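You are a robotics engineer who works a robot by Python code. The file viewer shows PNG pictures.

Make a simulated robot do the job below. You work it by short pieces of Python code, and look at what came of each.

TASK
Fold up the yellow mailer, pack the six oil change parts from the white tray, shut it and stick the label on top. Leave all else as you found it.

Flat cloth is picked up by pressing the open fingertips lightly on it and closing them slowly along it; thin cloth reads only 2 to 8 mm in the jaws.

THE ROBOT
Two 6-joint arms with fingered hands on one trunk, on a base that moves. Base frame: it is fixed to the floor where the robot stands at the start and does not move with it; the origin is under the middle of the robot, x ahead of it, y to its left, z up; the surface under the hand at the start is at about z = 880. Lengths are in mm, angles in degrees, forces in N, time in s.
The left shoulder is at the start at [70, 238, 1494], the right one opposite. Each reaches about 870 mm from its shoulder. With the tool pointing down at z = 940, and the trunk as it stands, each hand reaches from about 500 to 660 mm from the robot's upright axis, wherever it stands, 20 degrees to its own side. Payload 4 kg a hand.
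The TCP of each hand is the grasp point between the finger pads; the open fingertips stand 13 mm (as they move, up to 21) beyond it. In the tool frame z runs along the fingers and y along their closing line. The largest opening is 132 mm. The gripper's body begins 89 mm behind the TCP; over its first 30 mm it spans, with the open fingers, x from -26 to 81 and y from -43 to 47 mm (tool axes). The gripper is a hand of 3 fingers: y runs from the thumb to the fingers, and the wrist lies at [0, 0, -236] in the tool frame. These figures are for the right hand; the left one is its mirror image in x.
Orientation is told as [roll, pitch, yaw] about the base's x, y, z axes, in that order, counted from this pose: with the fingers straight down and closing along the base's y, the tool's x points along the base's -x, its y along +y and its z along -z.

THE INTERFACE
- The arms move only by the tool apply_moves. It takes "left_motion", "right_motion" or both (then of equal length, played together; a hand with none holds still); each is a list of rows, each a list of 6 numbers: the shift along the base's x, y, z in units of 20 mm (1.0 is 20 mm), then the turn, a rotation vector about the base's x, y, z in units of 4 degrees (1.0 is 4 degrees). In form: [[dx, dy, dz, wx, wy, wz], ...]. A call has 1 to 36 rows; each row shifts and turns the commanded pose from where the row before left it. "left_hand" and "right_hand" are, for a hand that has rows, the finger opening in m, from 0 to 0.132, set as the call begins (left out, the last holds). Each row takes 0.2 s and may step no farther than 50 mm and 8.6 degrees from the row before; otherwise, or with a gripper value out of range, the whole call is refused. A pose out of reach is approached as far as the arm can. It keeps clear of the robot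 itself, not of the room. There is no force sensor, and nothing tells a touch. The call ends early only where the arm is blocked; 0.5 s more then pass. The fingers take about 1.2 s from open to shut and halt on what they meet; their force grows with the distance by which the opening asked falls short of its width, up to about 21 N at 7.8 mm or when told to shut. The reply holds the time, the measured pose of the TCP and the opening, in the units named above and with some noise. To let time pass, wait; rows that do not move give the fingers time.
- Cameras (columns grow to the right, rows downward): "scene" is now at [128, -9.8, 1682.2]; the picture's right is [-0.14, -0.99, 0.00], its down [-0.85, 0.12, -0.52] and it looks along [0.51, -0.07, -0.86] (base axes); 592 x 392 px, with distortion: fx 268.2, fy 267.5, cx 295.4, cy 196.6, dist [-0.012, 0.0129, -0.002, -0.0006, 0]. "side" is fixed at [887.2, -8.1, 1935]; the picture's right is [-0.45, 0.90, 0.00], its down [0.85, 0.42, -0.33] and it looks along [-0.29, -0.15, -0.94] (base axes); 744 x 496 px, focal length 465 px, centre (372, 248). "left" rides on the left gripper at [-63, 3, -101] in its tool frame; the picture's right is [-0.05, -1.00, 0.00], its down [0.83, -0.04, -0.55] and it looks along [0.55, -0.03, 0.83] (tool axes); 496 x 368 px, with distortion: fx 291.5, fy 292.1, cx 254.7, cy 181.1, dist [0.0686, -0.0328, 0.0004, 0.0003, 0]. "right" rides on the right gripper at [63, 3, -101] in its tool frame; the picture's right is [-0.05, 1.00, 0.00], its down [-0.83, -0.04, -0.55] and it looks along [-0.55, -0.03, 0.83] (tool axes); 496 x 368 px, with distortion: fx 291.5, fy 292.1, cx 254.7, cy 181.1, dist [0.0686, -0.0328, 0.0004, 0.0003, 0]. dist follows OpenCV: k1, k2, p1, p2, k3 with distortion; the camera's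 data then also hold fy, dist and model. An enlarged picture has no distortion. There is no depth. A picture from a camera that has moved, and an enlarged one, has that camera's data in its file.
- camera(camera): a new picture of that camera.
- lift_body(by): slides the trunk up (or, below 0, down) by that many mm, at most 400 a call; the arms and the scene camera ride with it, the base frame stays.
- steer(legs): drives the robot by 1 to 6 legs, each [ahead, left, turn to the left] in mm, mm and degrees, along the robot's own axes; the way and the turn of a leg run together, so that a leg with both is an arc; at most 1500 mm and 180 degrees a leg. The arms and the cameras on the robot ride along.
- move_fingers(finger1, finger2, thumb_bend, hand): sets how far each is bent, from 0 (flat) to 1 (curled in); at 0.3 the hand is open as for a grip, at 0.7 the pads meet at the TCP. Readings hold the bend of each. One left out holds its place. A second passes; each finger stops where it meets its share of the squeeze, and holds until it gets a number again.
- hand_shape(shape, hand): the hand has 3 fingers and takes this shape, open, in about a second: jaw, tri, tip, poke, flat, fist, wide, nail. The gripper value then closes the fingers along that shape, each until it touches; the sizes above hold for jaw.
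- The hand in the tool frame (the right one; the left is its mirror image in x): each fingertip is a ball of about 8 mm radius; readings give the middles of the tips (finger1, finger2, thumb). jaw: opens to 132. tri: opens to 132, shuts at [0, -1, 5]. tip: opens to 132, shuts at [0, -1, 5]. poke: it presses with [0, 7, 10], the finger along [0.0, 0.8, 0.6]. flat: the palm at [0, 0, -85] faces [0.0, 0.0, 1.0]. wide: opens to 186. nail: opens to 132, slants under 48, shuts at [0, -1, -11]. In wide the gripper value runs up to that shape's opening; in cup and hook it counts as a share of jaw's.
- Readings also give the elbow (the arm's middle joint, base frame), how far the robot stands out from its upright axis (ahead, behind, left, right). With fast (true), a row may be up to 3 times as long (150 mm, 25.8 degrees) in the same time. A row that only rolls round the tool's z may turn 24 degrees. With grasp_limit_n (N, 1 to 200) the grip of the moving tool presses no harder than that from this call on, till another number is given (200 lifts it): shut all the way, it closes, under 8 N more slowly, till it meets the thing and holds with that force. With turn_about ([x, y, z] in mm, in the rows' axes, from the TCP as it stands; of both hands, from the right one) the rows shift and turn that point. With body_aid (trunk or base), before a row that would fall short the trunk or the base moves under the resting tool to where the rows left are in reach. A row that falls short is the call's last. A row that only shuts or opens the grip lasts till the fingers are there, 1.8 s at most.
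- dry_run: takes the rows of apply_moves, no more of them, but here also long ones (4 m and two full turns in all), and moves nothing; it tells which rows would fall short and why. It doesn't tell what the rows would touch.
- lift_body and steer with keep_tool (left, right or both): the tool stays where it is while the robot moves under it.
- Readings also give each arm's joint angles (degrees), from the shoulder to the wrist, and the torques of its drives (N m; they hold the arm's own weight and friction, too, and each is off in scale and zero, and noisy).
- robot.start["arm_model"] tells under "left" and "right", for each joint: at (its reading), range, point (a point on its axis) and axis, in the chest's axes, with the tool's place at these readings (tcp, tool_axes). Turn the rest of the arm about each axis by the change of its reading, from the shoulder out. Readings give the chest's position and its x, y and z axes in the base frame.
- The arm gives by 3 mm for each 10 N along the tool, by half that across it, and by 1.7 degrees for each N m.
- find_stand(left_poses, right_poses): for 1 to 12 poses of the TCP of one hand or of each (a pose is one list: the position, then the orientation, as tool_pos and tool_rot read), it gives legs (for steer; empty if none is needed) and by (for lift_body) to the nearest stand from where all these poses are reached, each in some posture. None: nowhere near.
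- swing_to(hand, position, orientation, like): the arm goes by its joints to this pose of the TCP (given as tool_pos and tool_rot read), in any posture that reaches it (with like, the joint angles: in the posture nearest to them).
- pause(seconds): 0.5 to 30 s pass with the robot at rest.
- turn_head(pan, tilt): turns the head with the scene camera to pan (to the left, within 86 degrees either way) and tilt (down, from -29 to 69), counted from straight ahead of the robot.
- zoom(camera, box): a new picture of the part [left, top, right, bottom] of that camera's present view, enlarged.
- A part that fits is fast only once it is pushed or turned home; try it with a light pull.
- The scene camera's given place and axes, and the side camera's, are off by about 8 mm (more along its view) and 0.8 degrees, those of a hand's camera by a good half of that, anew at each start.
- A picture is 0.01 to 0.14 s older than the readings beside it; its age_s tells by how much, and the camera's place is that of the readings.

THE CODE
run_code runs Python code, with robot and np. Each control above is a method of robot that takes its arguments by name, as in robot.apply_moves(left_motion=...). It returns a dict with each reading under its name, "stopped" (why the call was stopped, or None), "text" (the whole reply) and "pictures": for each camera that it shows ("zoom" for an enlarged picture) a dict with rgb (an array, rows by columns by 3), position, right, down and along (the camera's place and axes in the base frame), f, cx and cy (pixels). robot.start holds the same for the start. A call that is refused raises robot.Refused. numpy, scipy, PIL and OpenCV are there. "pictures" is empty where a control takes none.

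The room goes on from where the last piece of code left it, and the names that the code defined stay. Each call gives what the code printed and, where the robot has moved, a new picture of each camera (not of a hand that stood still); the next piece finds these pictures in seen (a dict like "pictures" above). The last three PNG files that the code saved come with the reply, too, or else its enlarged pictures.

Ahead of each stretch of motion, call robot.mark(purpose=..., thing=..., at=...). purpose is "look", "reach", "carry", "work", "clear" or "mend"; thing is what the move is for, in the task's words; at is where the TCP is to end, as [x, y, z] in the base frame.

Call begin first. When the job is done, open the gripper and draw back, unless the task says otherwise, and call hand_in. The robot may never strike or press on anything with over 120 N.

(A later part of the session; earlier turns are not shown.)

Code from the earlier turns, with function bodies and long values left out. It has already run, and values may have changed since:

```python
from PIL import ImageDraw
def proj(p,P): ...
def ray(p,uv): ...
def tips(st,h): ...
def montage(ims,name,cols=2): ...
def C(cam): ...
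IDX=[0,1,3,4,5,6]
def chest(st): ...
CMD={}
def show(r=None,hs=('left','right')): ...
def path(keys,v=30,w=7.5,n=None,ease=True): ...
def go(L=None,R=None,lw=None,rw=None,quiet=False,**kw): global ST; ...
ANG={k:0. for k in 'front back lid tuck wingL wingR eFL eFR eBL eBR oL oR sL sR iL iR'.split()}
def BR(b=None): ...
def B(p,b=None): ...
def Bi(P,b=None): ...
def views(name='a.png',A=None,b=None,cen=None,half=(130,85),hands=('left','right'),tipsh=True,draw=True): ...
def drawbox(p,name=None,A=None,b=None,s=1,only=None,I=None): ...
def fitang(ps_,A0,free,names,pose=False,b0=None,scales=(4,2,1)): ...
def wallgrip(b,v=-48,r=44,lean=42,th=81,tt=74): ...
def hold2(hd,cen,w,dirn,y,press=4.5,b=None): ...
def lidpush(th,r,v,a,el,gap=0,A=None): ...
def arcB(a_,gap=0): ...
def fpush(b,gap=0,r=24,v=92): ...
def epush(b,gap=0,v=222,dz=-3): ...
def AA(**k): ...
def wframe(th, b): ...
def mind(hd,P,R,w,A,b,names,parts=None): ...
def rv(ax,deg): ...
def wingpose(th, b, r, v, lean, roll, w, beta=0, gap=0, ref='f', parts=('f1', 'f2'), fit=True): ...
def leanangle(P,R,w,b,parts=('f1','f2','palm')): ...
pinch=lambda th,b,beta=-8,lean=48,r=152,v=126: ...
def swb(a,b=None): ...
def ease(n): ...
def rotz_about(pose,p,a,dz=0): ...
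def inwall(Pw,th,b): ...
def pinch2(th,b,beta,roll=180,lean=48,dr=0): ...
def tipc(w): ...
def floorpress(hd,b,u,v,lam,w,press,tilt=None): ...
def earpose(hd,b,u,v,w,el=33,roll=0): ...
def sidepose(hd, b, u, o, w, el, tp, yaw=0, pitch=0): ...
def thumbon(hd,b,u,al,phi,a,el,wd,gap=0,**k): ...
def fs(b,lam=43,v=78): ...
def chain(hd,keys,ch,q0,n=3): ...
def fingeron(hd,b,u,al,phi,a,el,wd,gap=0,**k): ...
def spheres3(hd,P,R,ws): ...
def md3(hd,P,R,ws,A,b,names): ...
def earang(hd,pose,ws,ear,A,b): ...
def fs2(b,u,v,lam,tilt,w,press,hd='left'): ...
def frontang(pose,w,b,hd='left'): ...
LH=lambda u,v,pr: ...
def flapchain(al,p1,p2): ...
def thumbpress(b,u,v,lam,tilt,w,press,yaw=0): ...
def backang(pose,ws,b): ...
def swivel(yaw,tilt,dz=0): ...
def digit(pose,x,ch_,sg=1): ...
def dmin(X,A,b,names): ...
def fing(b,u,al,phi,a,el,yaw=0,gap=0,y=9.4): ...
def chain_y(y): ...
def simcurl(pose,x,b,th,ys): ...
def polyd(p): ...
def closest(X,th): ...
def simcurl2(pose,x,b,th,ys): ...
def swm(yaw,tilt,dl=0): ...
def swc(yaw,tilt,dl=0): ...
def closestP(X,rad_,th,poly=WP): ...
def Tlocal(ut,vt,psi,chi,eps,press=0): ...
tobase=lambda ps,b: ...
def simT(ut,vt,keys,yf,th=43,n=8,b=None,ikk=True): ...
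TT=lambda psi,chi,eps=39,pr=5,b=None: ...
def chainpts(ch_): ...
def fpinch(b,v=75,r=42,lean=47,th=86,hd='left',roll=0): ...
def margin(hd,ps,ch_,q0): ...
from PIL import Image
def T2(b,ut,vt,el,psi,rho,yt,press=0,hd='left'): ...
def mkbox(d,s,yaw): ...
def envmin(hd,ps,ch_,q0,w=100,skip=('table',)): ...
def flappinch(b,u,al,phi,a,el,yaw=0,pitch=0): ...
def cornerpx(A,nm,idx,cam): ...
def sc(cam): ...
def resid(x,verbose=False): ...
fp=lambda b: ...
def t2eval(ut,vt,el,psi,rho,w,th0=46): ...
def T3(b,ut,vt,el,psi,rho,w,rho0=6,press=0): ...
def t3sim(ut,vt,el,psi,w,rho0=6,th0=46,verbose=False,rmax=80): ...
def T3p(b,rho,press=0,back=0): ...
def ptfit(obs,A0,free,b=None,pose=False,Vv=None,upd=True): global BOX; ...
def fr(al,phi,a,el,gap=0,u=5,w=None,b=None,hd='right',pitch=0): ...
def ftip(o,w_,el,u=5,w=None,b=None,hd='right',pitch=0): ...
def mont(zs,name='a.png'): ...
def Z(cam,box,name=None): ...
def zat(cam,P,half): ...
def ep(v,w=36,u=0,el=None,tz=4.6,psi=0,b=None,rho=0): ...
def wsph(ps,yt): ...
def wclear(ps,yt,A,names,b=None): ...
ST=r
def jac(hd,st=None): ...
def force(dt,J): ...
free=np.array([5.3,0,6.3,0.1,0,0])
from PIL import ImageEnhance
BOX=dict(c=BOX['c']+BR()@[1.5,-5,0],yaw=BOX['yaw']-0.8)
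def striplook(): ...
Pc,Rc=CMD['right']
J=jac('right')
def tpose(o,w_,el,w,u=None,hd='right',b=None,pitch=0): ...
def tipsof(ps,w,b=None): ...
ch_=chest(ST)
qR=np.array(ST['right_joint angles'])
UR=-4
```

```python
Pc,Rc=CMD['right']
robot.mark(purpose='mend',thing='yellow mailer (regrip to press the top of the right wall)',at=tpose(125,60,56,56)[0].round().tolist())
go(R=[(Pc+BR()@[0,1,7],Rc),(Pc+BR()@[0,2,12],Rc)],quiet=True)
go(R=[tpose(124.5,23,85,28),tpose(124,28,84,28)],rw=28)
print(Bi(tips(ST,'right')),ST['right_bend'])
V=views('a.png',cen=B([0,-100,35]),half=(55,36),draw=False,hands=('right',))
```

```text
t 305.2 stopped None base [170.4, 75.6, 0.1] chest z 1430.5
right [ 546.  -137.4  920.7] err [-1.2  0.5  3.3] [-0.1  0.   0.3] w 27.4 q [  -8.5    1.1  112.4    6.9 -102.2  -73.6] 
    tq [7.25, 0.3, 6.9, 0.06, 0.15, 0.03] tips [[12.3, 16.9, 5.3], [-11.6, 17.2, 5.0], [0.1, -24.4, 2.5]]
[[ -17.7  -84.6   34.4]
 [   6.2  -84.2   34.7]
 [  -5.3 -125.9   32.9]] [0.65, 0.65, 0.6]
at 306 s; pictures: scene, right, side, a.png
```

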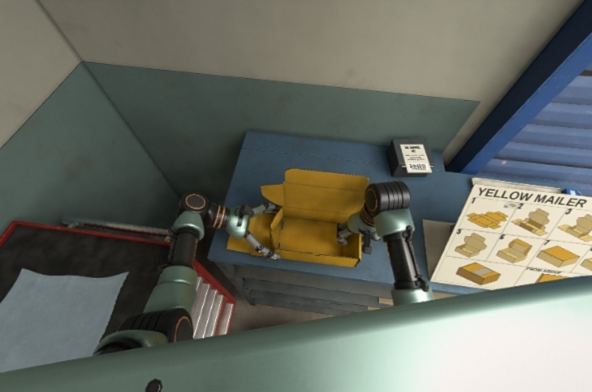

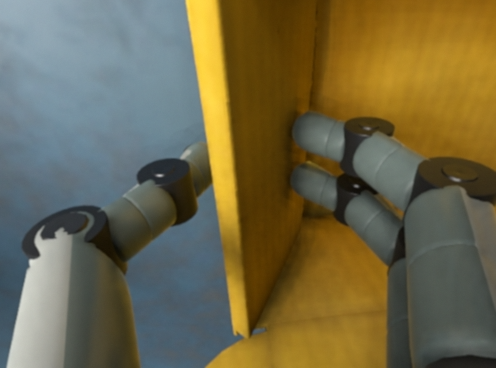

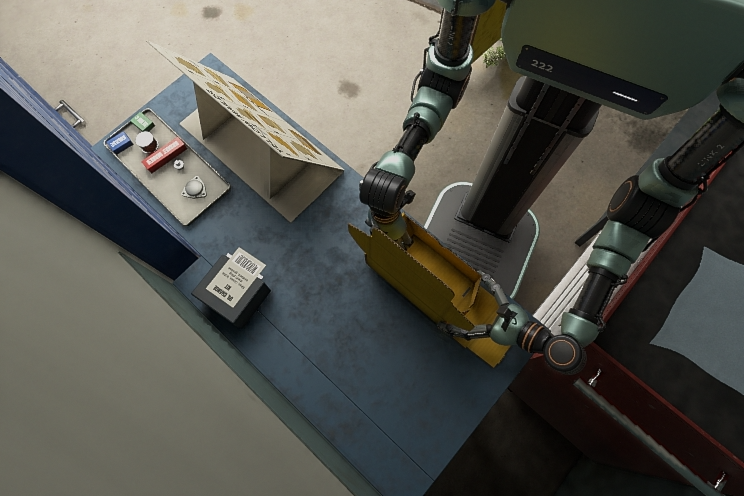

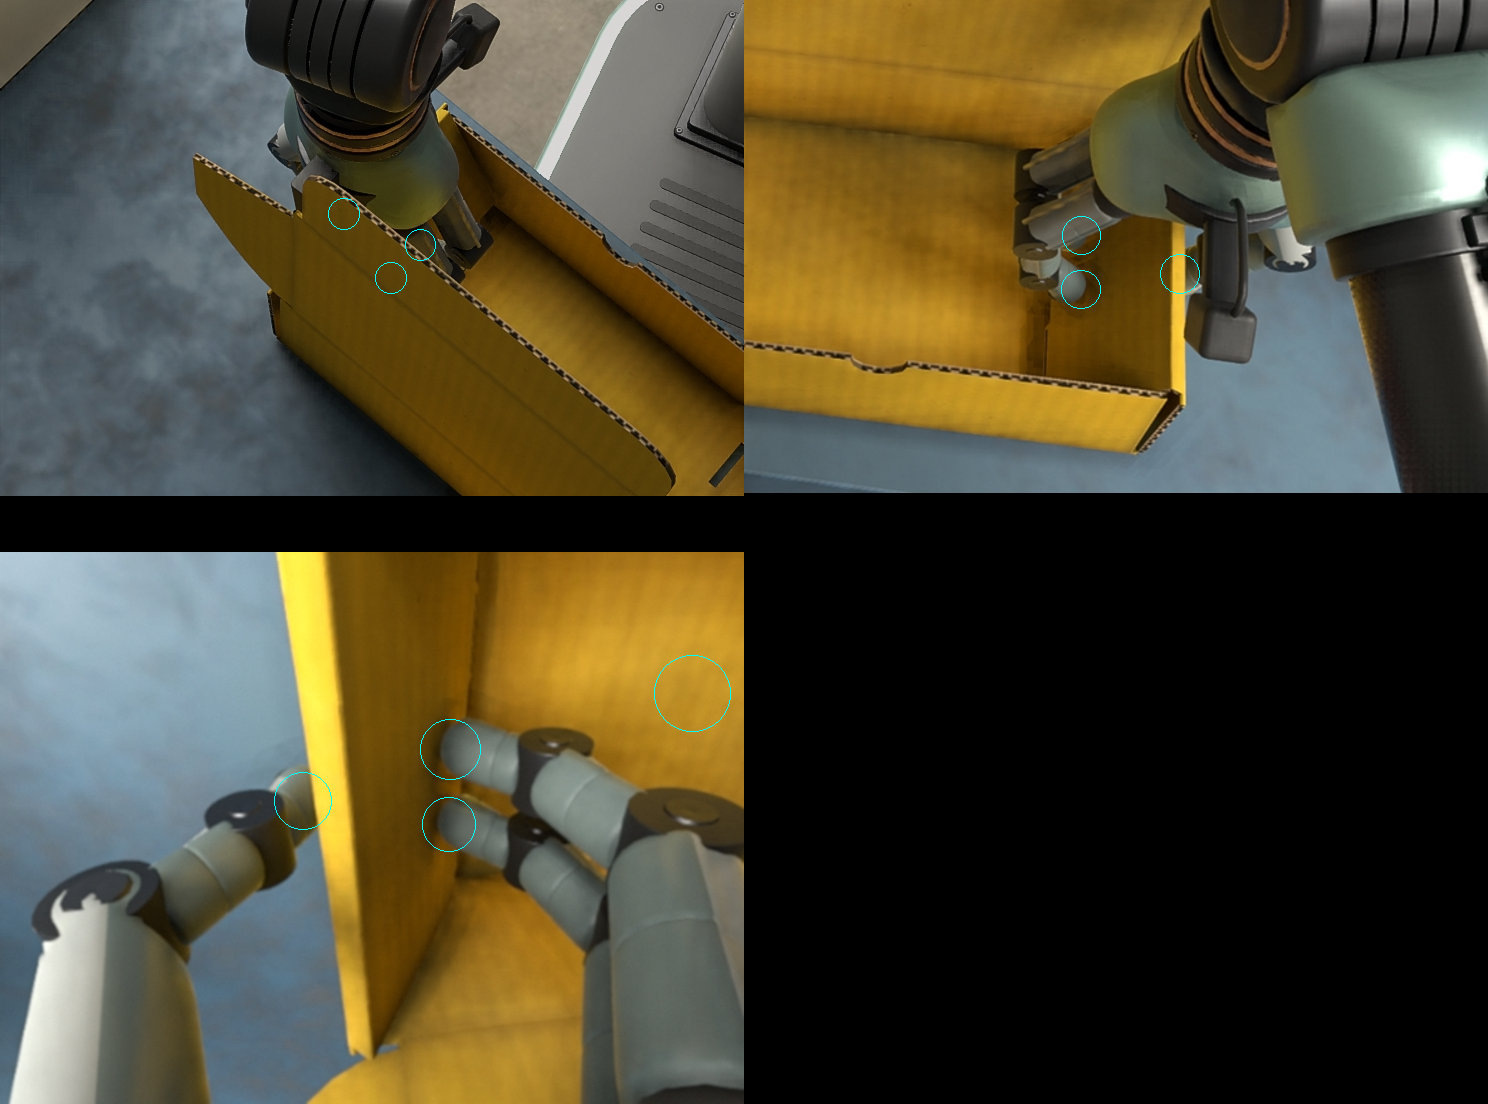

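```python
o1=path([CMD['right'],tpose(125,33,77,56),tpose(125,41,69,56),tpose(125,50,62,56),tpose(125,56,56,56)],v=14,w=5,ease=False)
go(R=o1,rw=56)
print(Bi(tips(ST,'right')),Bi(tips(ST,'left')),ST['right_bend'])
ANG.update(oR=88,sR=42,iR=80)
V=views('a.png',cen=B([0,-40,35]),half=(100,66))
```

```text
t 308.4 stopped None base [170.4, 75.6, 0.1] chest z 1430.4
right [ 547.8 -134.6  965.8] err [-0.7 -1.3  2.8] [-0.1  0.1  0.2] w 40.9 q [-14.9  28.6 114.5  58.1 -81.4 -64.2] 
    tq [5.23, 4.43, 7.02, 1.05, 0.72, -0.01] tips [[12.2, 24.7, 2.7], [-12.1, 23.7, 2.4], [-0.2, -26.3, 1.8]]
[[ -16.6  -76.7   94.6]
 [   7.7  -77.7   94.2]
 [  -4.1 -119.5   66.8]] [[ 70.8 108.7  48.5]
 [ 66.4 118.1  26.4]
 [-80.  105.1  37.8]] [0.61, 0.61, 0.57]
at 309 s; pictures: scene, right, side, a.png
```

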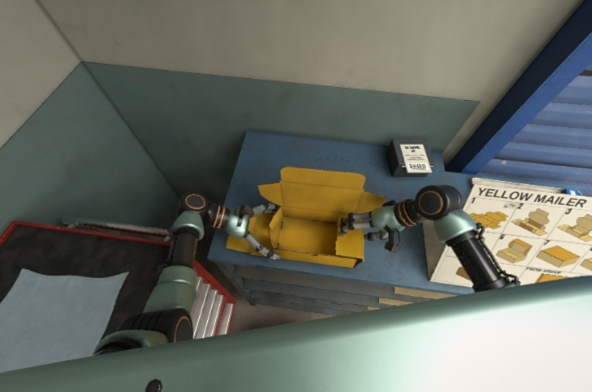

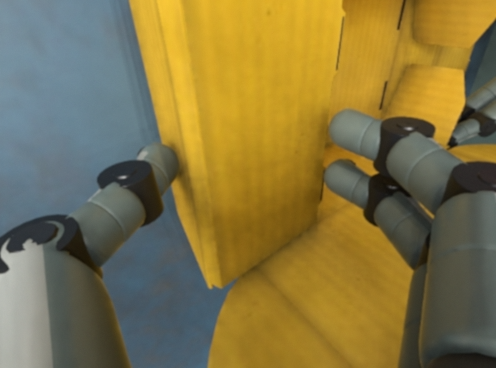

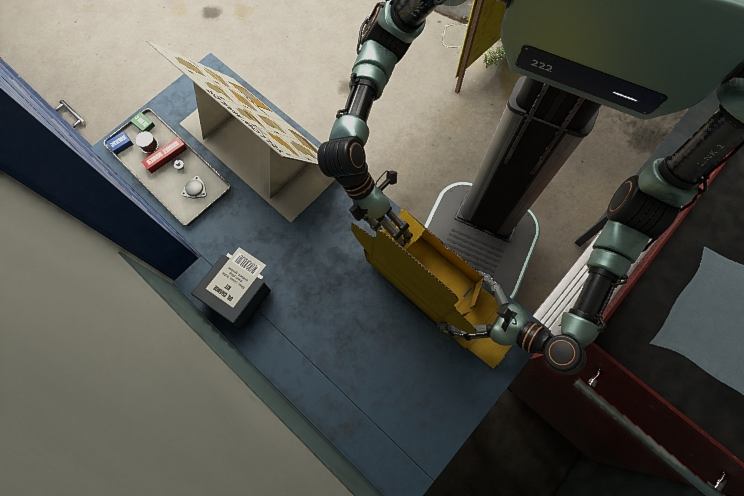

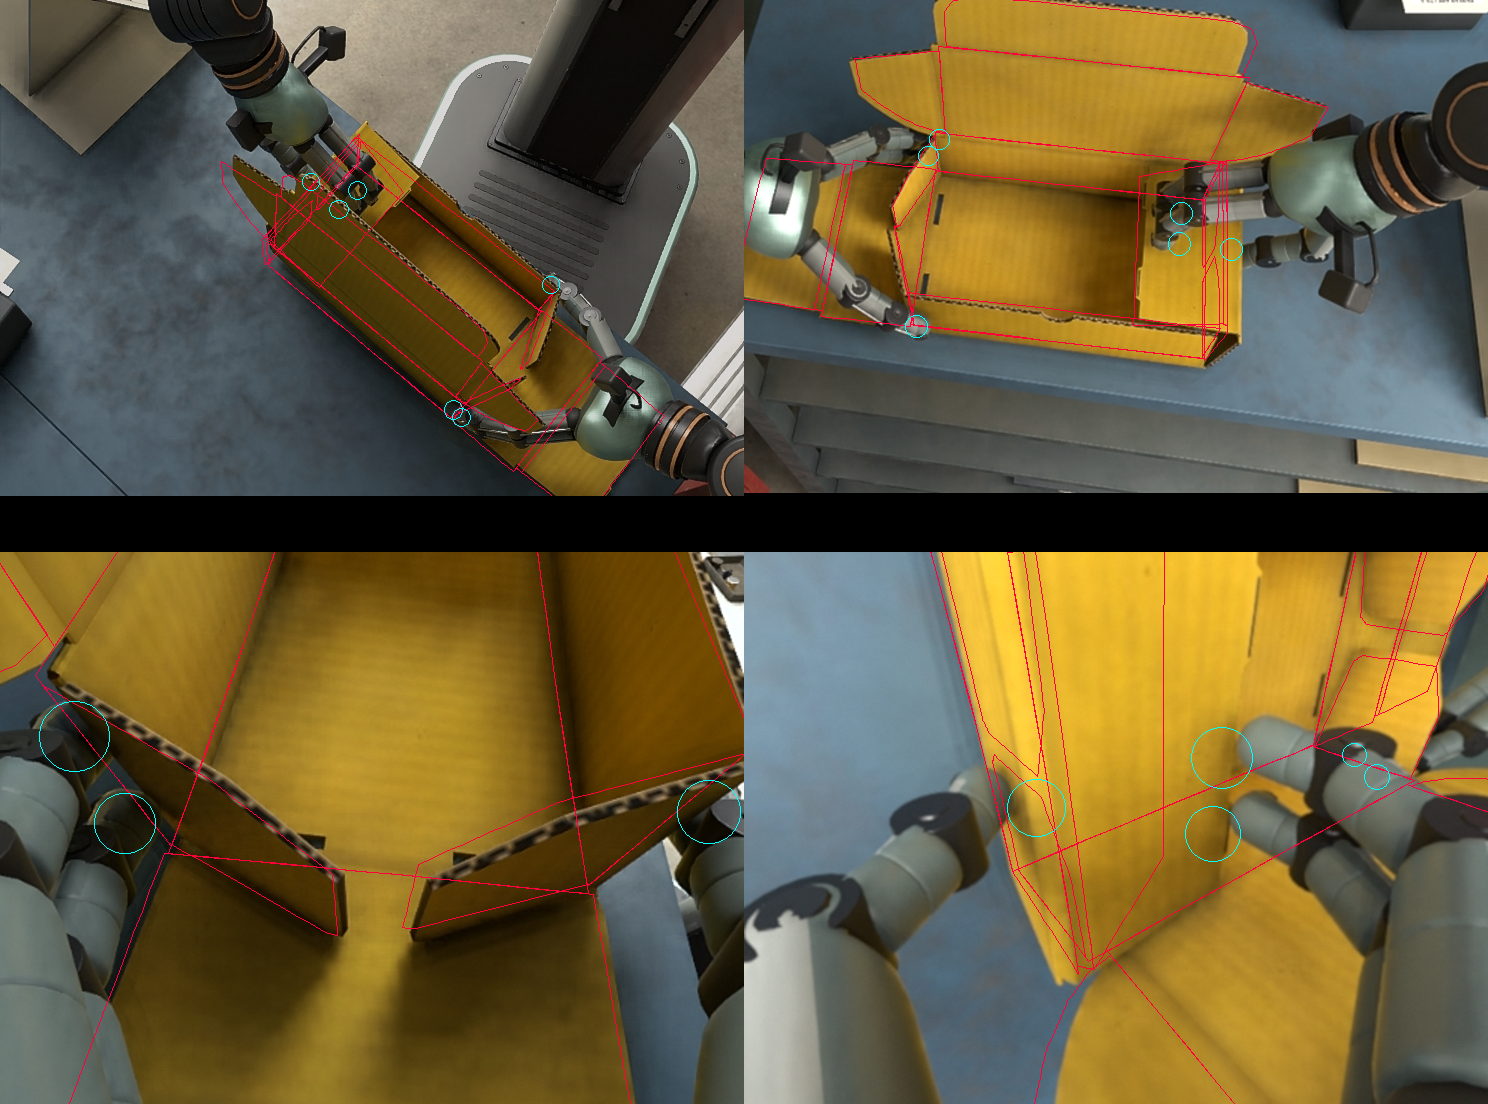

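```python
r=robot.pause(seconds=0.5);ST=r;show()
print(Bi(tips(ST,'right')),Bi(tips(ST,'left')))
VZ=dict(side=zat('side',B([30,-90,50]),45),scene=zat('scene',B([-20,-100,35]),30),s2=zat('side',B([30,110,50]),45),sc2=zat('scene',B([-20,110,35]),30))
V=VZ
montage([drawbox(p,None,None,None,744/p['rgb'].shape[1]) for p in VZ.values()],'a.png')
```

```text
t 309.6 stopped None base [170.4, 75.6, 0.1] chest z 1431.2
left [601.3  69.8 922. ] err [-1.6  0.9  0.2] [ 0.1  0.2 -0.2] w 127.5 q [ 12.9  -4.9  63.8  57.6 -92.3 -15.8] 
    tq [8.96, -1.43, 5.24, 0.81, -0.28, 0.07] tips [[-12.1, 75.4, 3.5], [12.0, 71.6, 4.6], [0.6, -75.3, 3.4]]
right [ 548.3 -132.7  965.1] err [-0.2  0.6  2.1] [-0.1  0.   0.2] w 57.1 q [-14.9  28.5 114.5  58.  -81.4 -64.3] 
    tq [5.58, 4.75, 6.57, 0.7, 0.47, -0.05] tips [[11.9, 35.9, 4.9], [-11.3, 35.5, 5.3], [0.3, -37.9, 4.9]]
[[ -16.3  -64.3   98.3]
 [   6.9  -64.3   97.7]
 [  -4.5 -125.5   57.1]] [[ 70.7 108.9  48.2]
 [ 66.2 118.3  26.1]
 [-80.1 105.   37.5]]
at 310 s; pictures: scene, right, side, a.png
```

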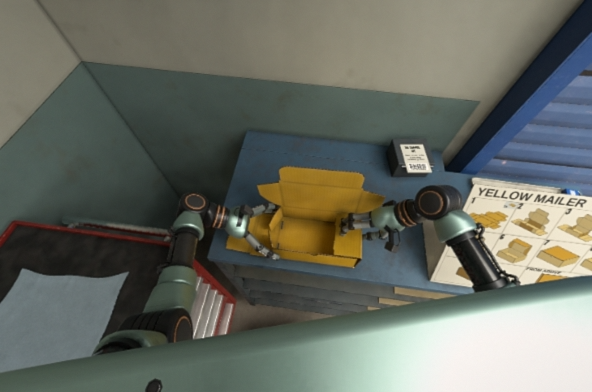

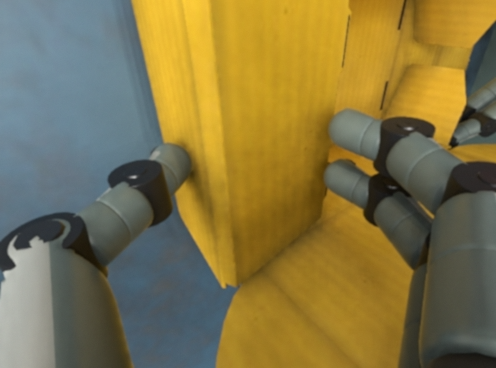

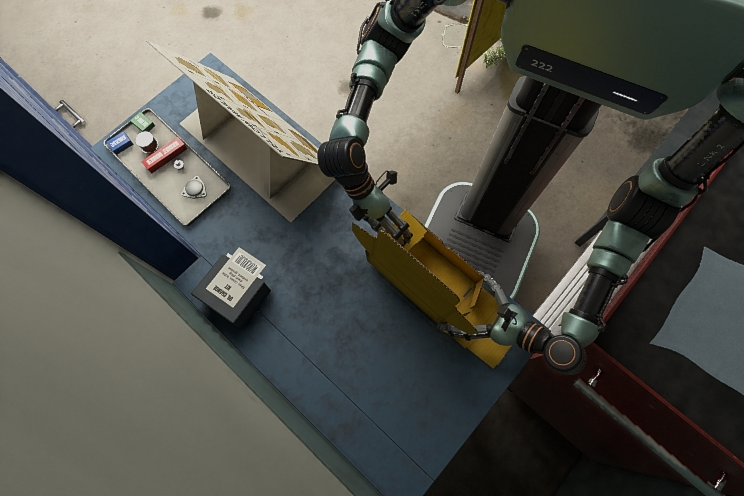

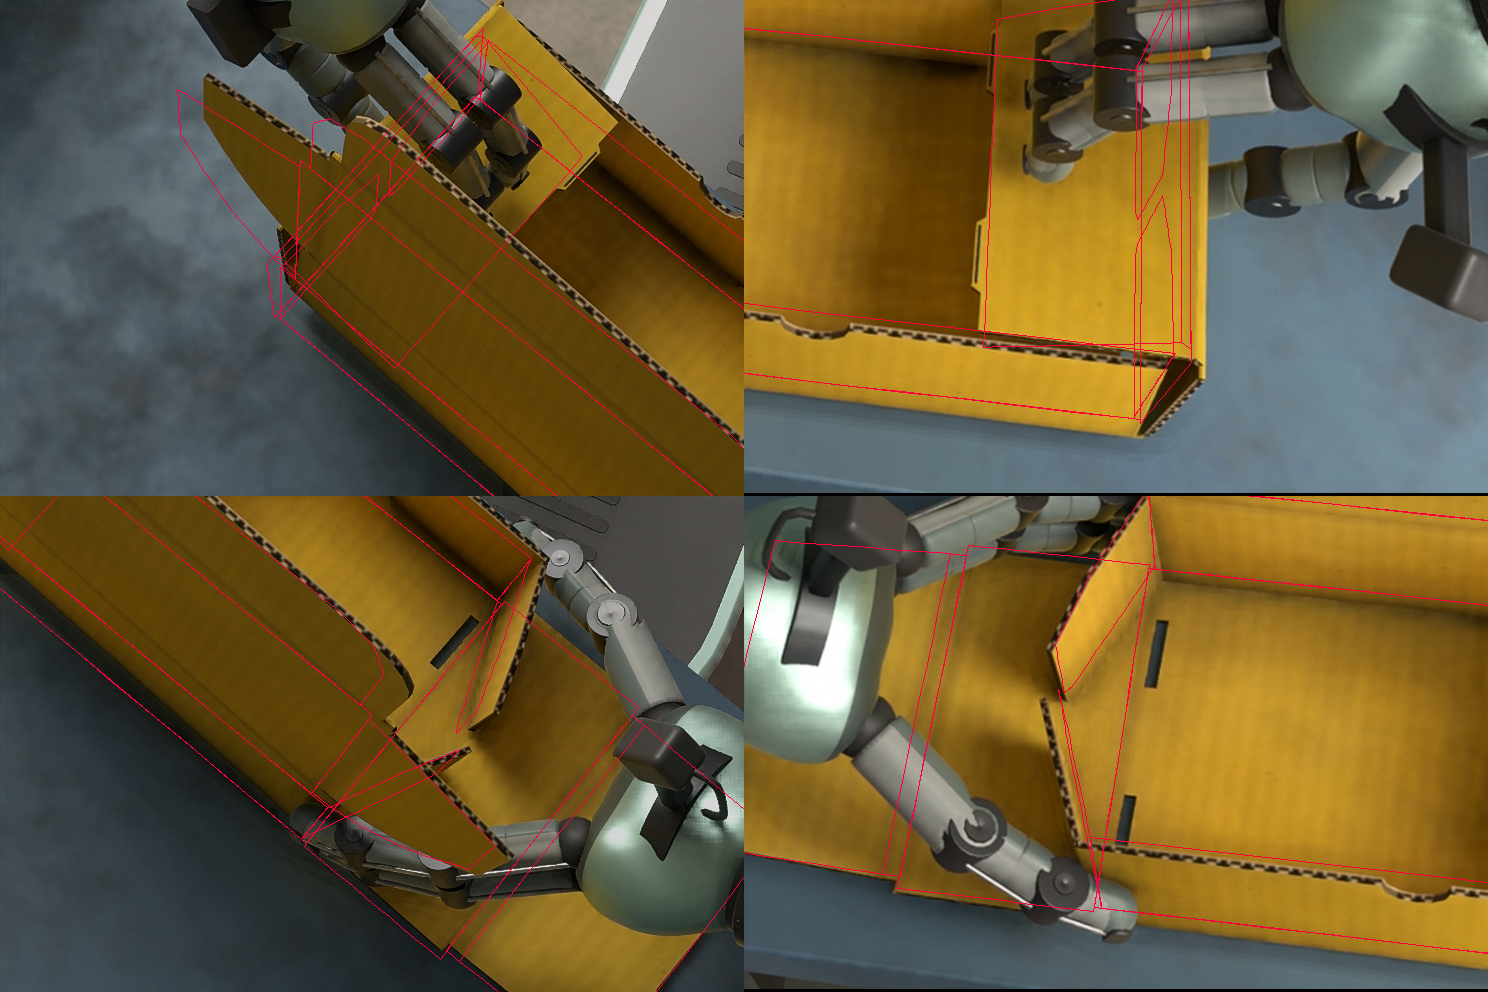

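```python
def mpx(k,px,Vv=None,rowh=496):
    Vv=Vv or V;i=list(Vv).index(k);s_=744/Vv[k]['rgb'].shape[1]
    return (np.array(px,float)-[744*(i%2),rowh*(i//2)])/s_-.5
def tri2(k1,p1,k2,p2,Vv=None,rowh=496):
    Vv=Vv or V;A_=np.zeros((3,3));b_=np.zeros(3);L_=[]
    for k,px in((k1,p1),(k2,p2)):
        o,d=ray(Vv[k],mpx(k,px,Vv,rowh));M=np.eye(3)-np.outer(d,d);A_+=M;b_+=M@o;L_.append((o,M))
    X=np.linalg.solve(A_,b_);return X,round(float(np.linalg.norm(L_[0][1]@(X-L_[0][0]))),1)
for nm_,a_,b_ in[('outer top front',('side',(498,2)),('scene',(1202,377))),('inner tip front',('side',(616,123)),('scene',(979,331))),('tab a',('side',(598,156)),('scene',(972,284))),('tab b',('side',(565,190)),('scene',(977,224))),('front wall top left',('s2',(545,566)),('sc2',(1078,843))),('front slot, front end',('s2',(475,619)),None),('notch',('side',(702,181)),('scene',(850,328)))]:
    if b_: X,e=tri2(*a_,*b_);print(nm_,Bi(X),e)
```

```text
outer top front [ -77.  -116.3   81.5] 0.3
inner tip front [-68.8 -46.6  76.7] 0.5
tab a [-53.1 -43.6  75.7] 0.7
tab b [-32.7 -44.3  76.3] 0.7
front wall top left [-67.6 116.   66.1] 1.1
notch [-72.4  -5.2  75.5] 1.1
at 310 s; pictures: none, as the robot has not moved
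```

```python
UR=-11
o1=path([CMD['right'],tpose(135,64,54,56),tpose(124.5,74,52,10)],n=4,ease=False)
robot.mark(purpose='work',thing='yellow mailer (press the top of the right wall down)',at=tpose(124,56,54,10)[0].round().tolist())
go(R=o1,rw=10,quiet=True)
print(Bi(tips(ST,'right')))
go(R=[tpose(124.5,w_,52,10) for w_ in(70,66,63)])
print(Bi(tips(ST,'right')),Bi(tips(ST,'left')))
J=jac('right')
VZ=dict(side=zat('side',B([0,-100,50]),40),scene=zat('scene',B([-30,-105,45]),22),right=C('right'),r2=zat('right',B([56,-111,69]),45))
V=VZ
mont(list(VZ.values()))
```

```text
[[ -25.1 -103.6   93.6]
 [  -0.8 -103.2   93.5]
 [ -12.1 -133.2   71.8]]
t 313.0 stopped None base [170.4, 75.6, 0.1] chest z 1431.2
right [ 534.3 -148.4  960. ] err [-2.5  1.4  2.8] [ 0.2 -0.4  0.4] w 17.3 q [-19.5  35.8 112.7  68.3 -72.3 -68.2] 
    tq [2.78, 6.81, 5.33, 0.52, 0.24, -0.02] tips [[12.0, 8.7, 3.7], [-12.4, 8.6, 3.4], [-0.1, -19.7, 2.5]]
[[ -25.9 -106.5   79.6]
 [  -1.5 -106.6   79.9]
 [ -13.6 -129.4   63. ]] [[ 70.  107.5  48.2]
 [ 66.2 117.7  25.9]
 [-80.2 104.7  37.1]]
at 313 s; pictures: scene, right, side, a.png
```

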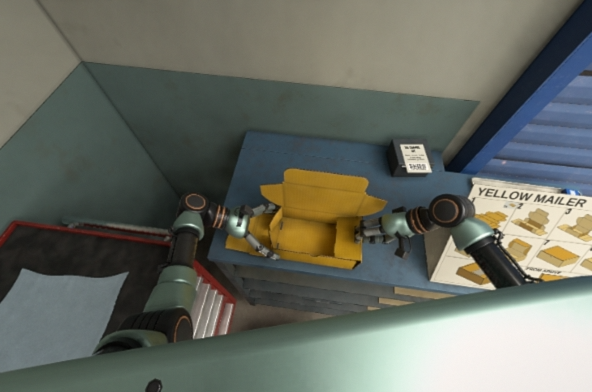

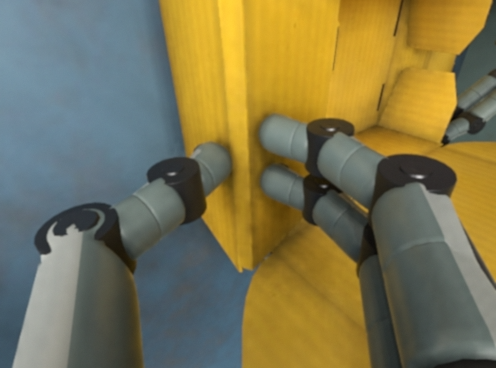

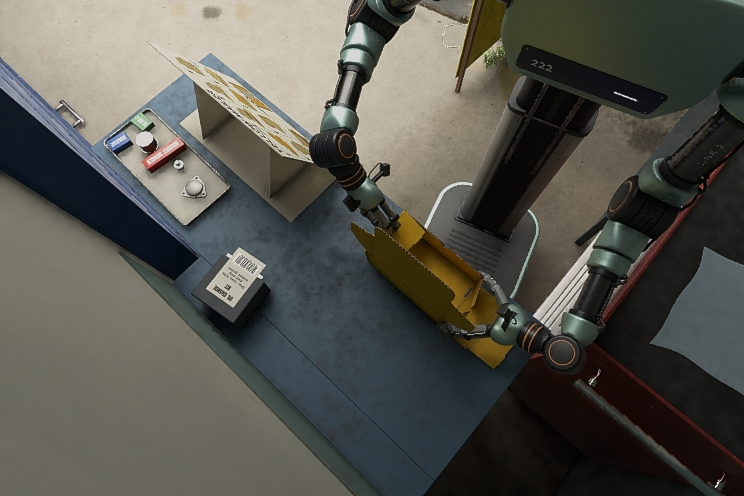

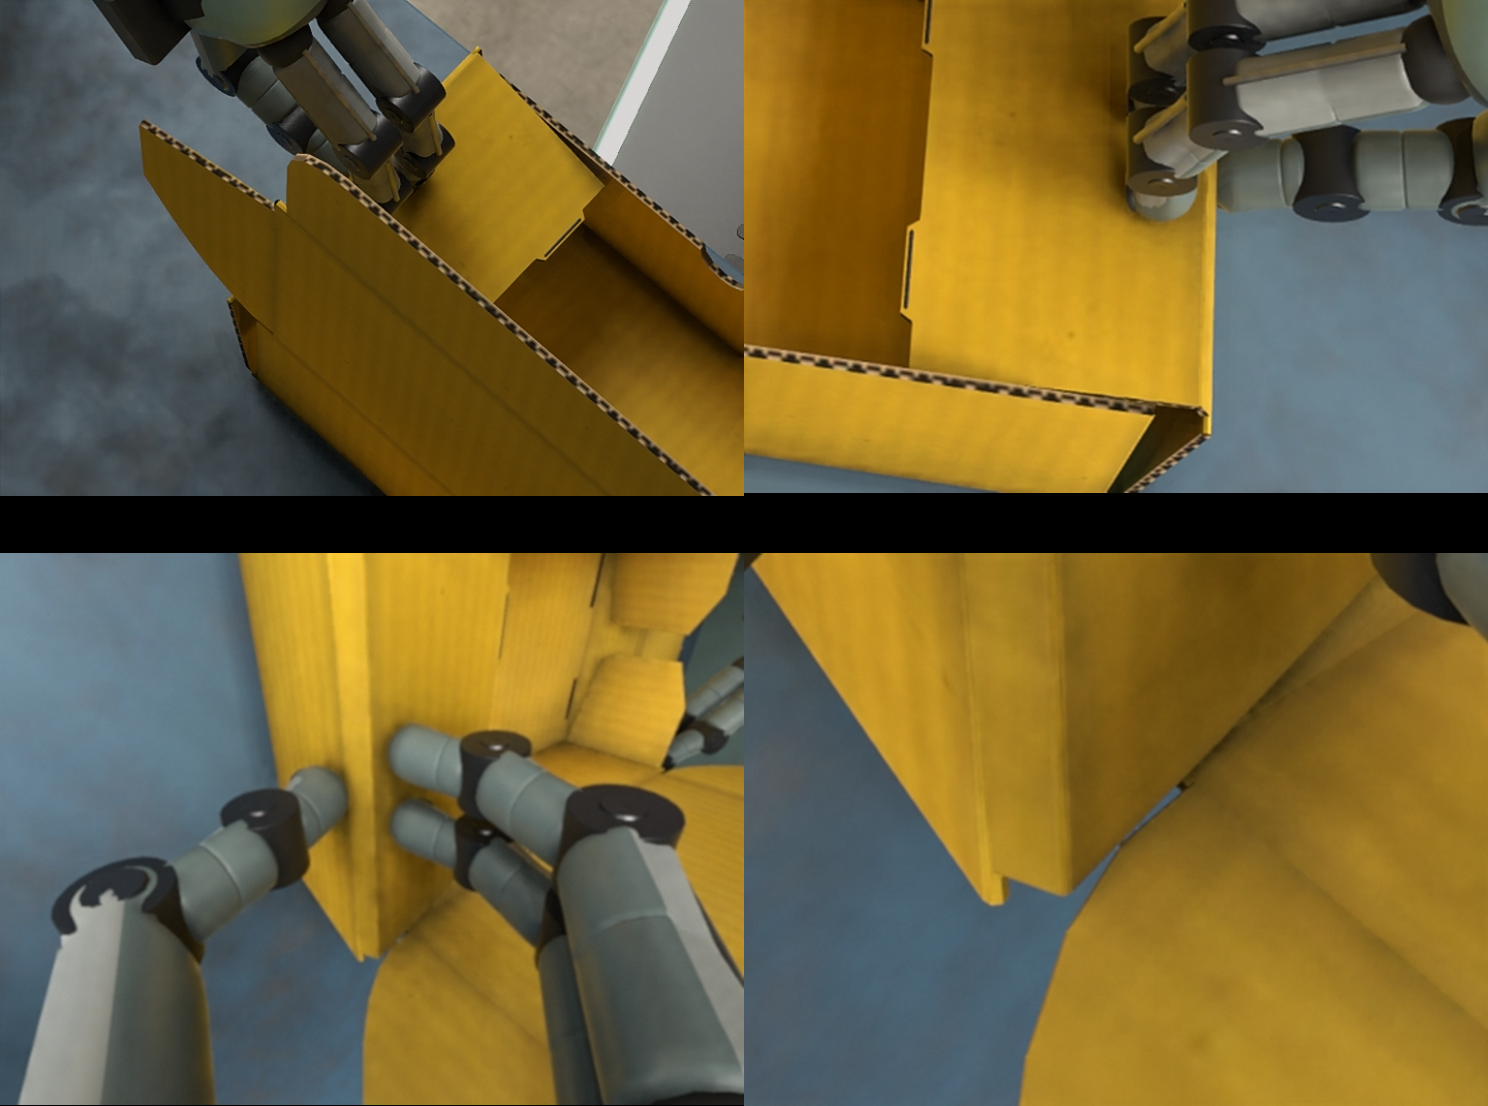

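```python
V=views('a.png',A=AA(oR=83,sR=38,iR=72,front=91,back=90),cen=B([0,0,40]),half=(115,75),draw=False,tipsh=False)
A_,b_=fitang([V['side'],V['scene']],AA(oR=83,sR=38,iR=72,front=91,back=90),['back'],['lid','tuck','wingR','wingL','iL','oL','front'],pose=True,b0=dict(c=BOX['c']+BR()@[-5,0,0],yaw=BOX['yaw']-1.5),scales=(5,3,2,1))
print(Bi(b_['c']),b_['yaw']-BOX['yaw'])
V=views('a.png',A=A_,b=b_,cen=B([0,-30,40]),half=(100,66))
```

```text
{'back': 90.0} [569.4 -36.8 -16.8] inliers 0.55
[-8.6  1.4  0. ] -1.9621371136345456
at 313 s; pictures: a.png
```

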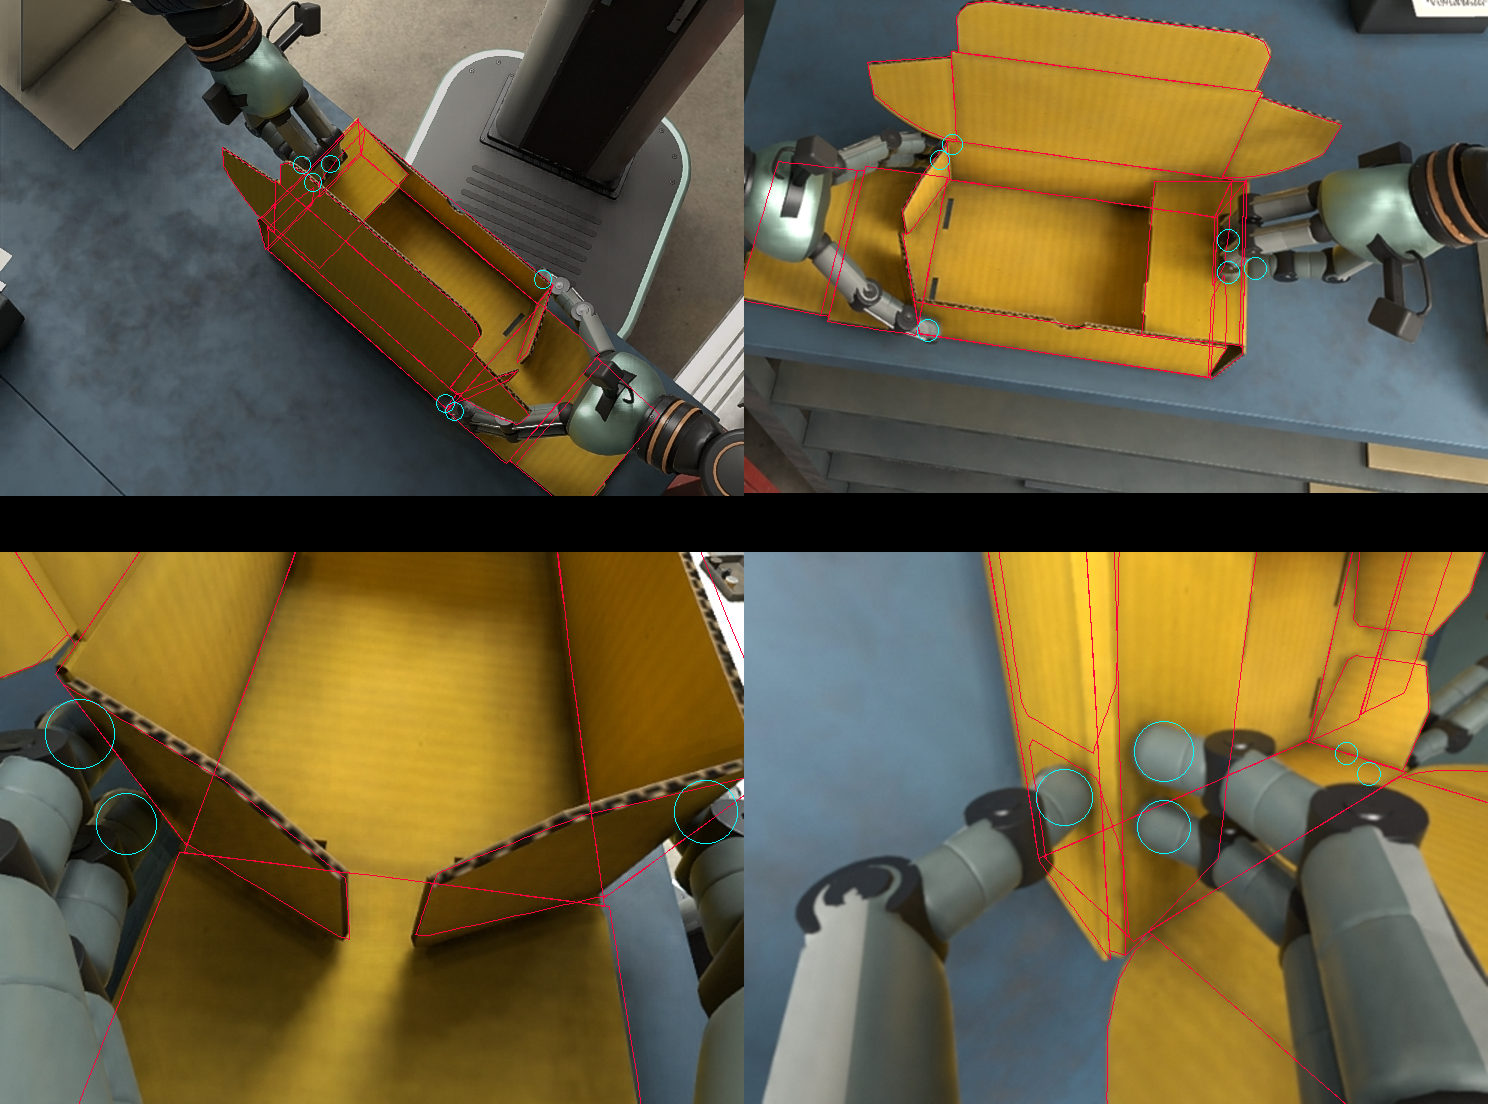

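```python
BOX=b_;ANG.update(A_);UR=0
def tq(o,w_,el,w=16): return tpose(o,w_-2.5,el,w)
o1=[tq(132,66,53),tq(130.5,73,55),tq(126,77.5,58),tq(121.5,79,61),tq(118,79,63)]
go(R=o1,rw=16)
print(Bi(tips(ST,'right')))
ANG.update(oR=89,sR=40,iR=70)
VZ=dict(scene=zat('scene',B([-30,-105,55]),17),right=C('right'),r2=zat('right',B([0,-111,72]),50),r3=zat('right',B([64,-111,69]),25))
montage([drawbox(p,None,None,None,744/p['rgb'].shape[1]) for p in VZ.values()],'a.png')
```

```text
t 314.9 stopped None base [170.4, 75.6, 0.1] chest z 1431.2
right [ 536.7 -137.6  975. ] err [-2.3 -0.2  4.7] [-0.2 -0.2  0.3] w 15.6 q [-15.4  26.2 120.4  48.8 -87.7 -58.1] 
    tq [4.2, 4.13, 6.37, 0.44, 0.25, -0.04] tips [[12.0, 9.2, 5.2], [-11.4, 8.2, 3.8], [-0.2, -21.0, 2.6]]
[[ -14.2  -95.5   91.7]
 [   9.3  -96.9   92.6]
 [  -1.7 -123.5   80.4]]
at 315 s; pictures: scene, right, side, a.png
```

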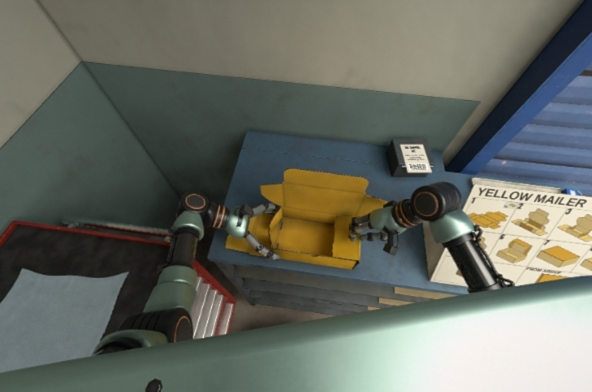

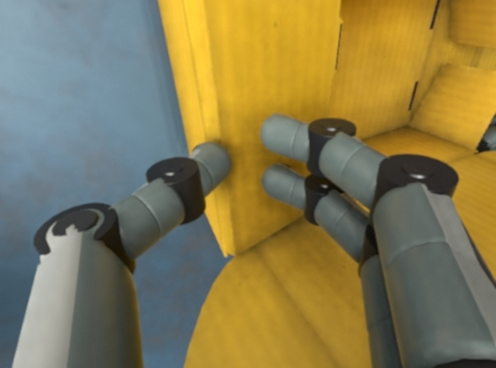

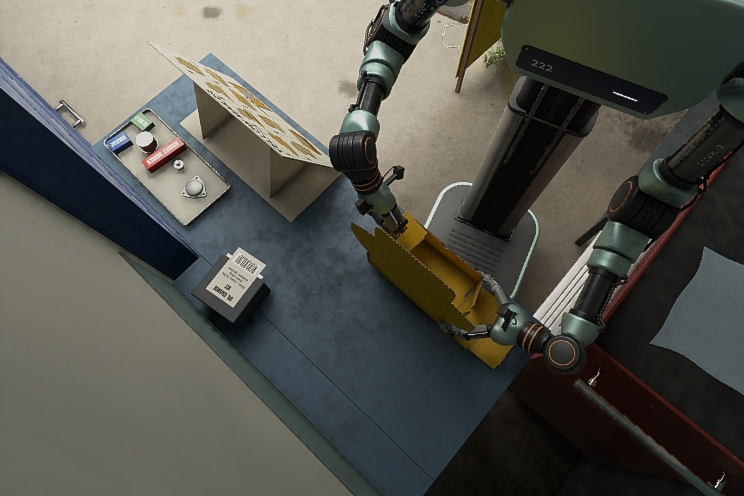

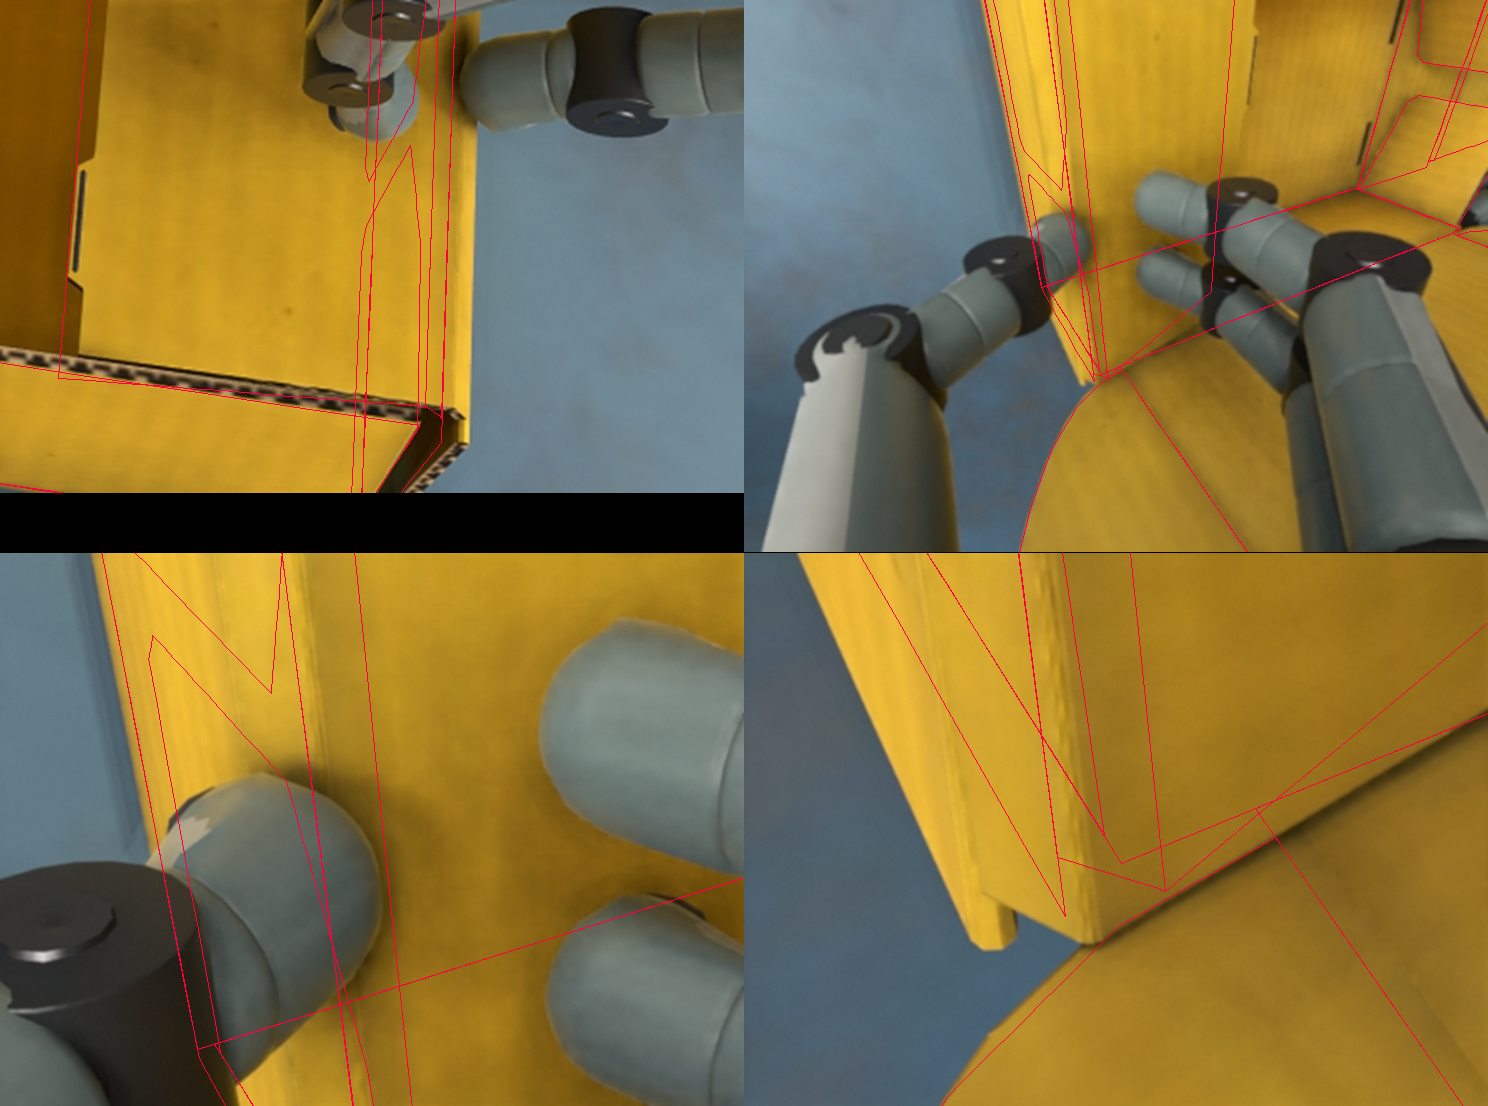

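```python
def tq(o,w_,el): return sidepose('right',BOX,1.5,o-0.8,w_-3.8,el,(0,-21,2.6))
o1=[tq(119,79.8,66),tq(114.5,81,71),tq(110.5,81.5,76),tq(107,81,80)]
go(R=o1,quiet=True)
print(Bi(tips(ST,'right')))
ANG.update(oR=90,sR=42,iR=70)
VZ=dict(scene=zat('scene',B([-30,-105,55]),17),right=C('right'),r2=zat('right',B([0,-111,72]),50),r3=zat('right',B([64,-111,69]),25))
montage([drawbox(p,None,None,None,744/p['rgb'].shape[1]) for p in VZ.values()],'a.png')
```

```text
[[ -12.3  -77.1   84.9]
 [  11.1  -78.3   86.1]
 [  -0.2 -109.5   82. ]]
at 316 s; pictures: scene, right, side, a.png
```

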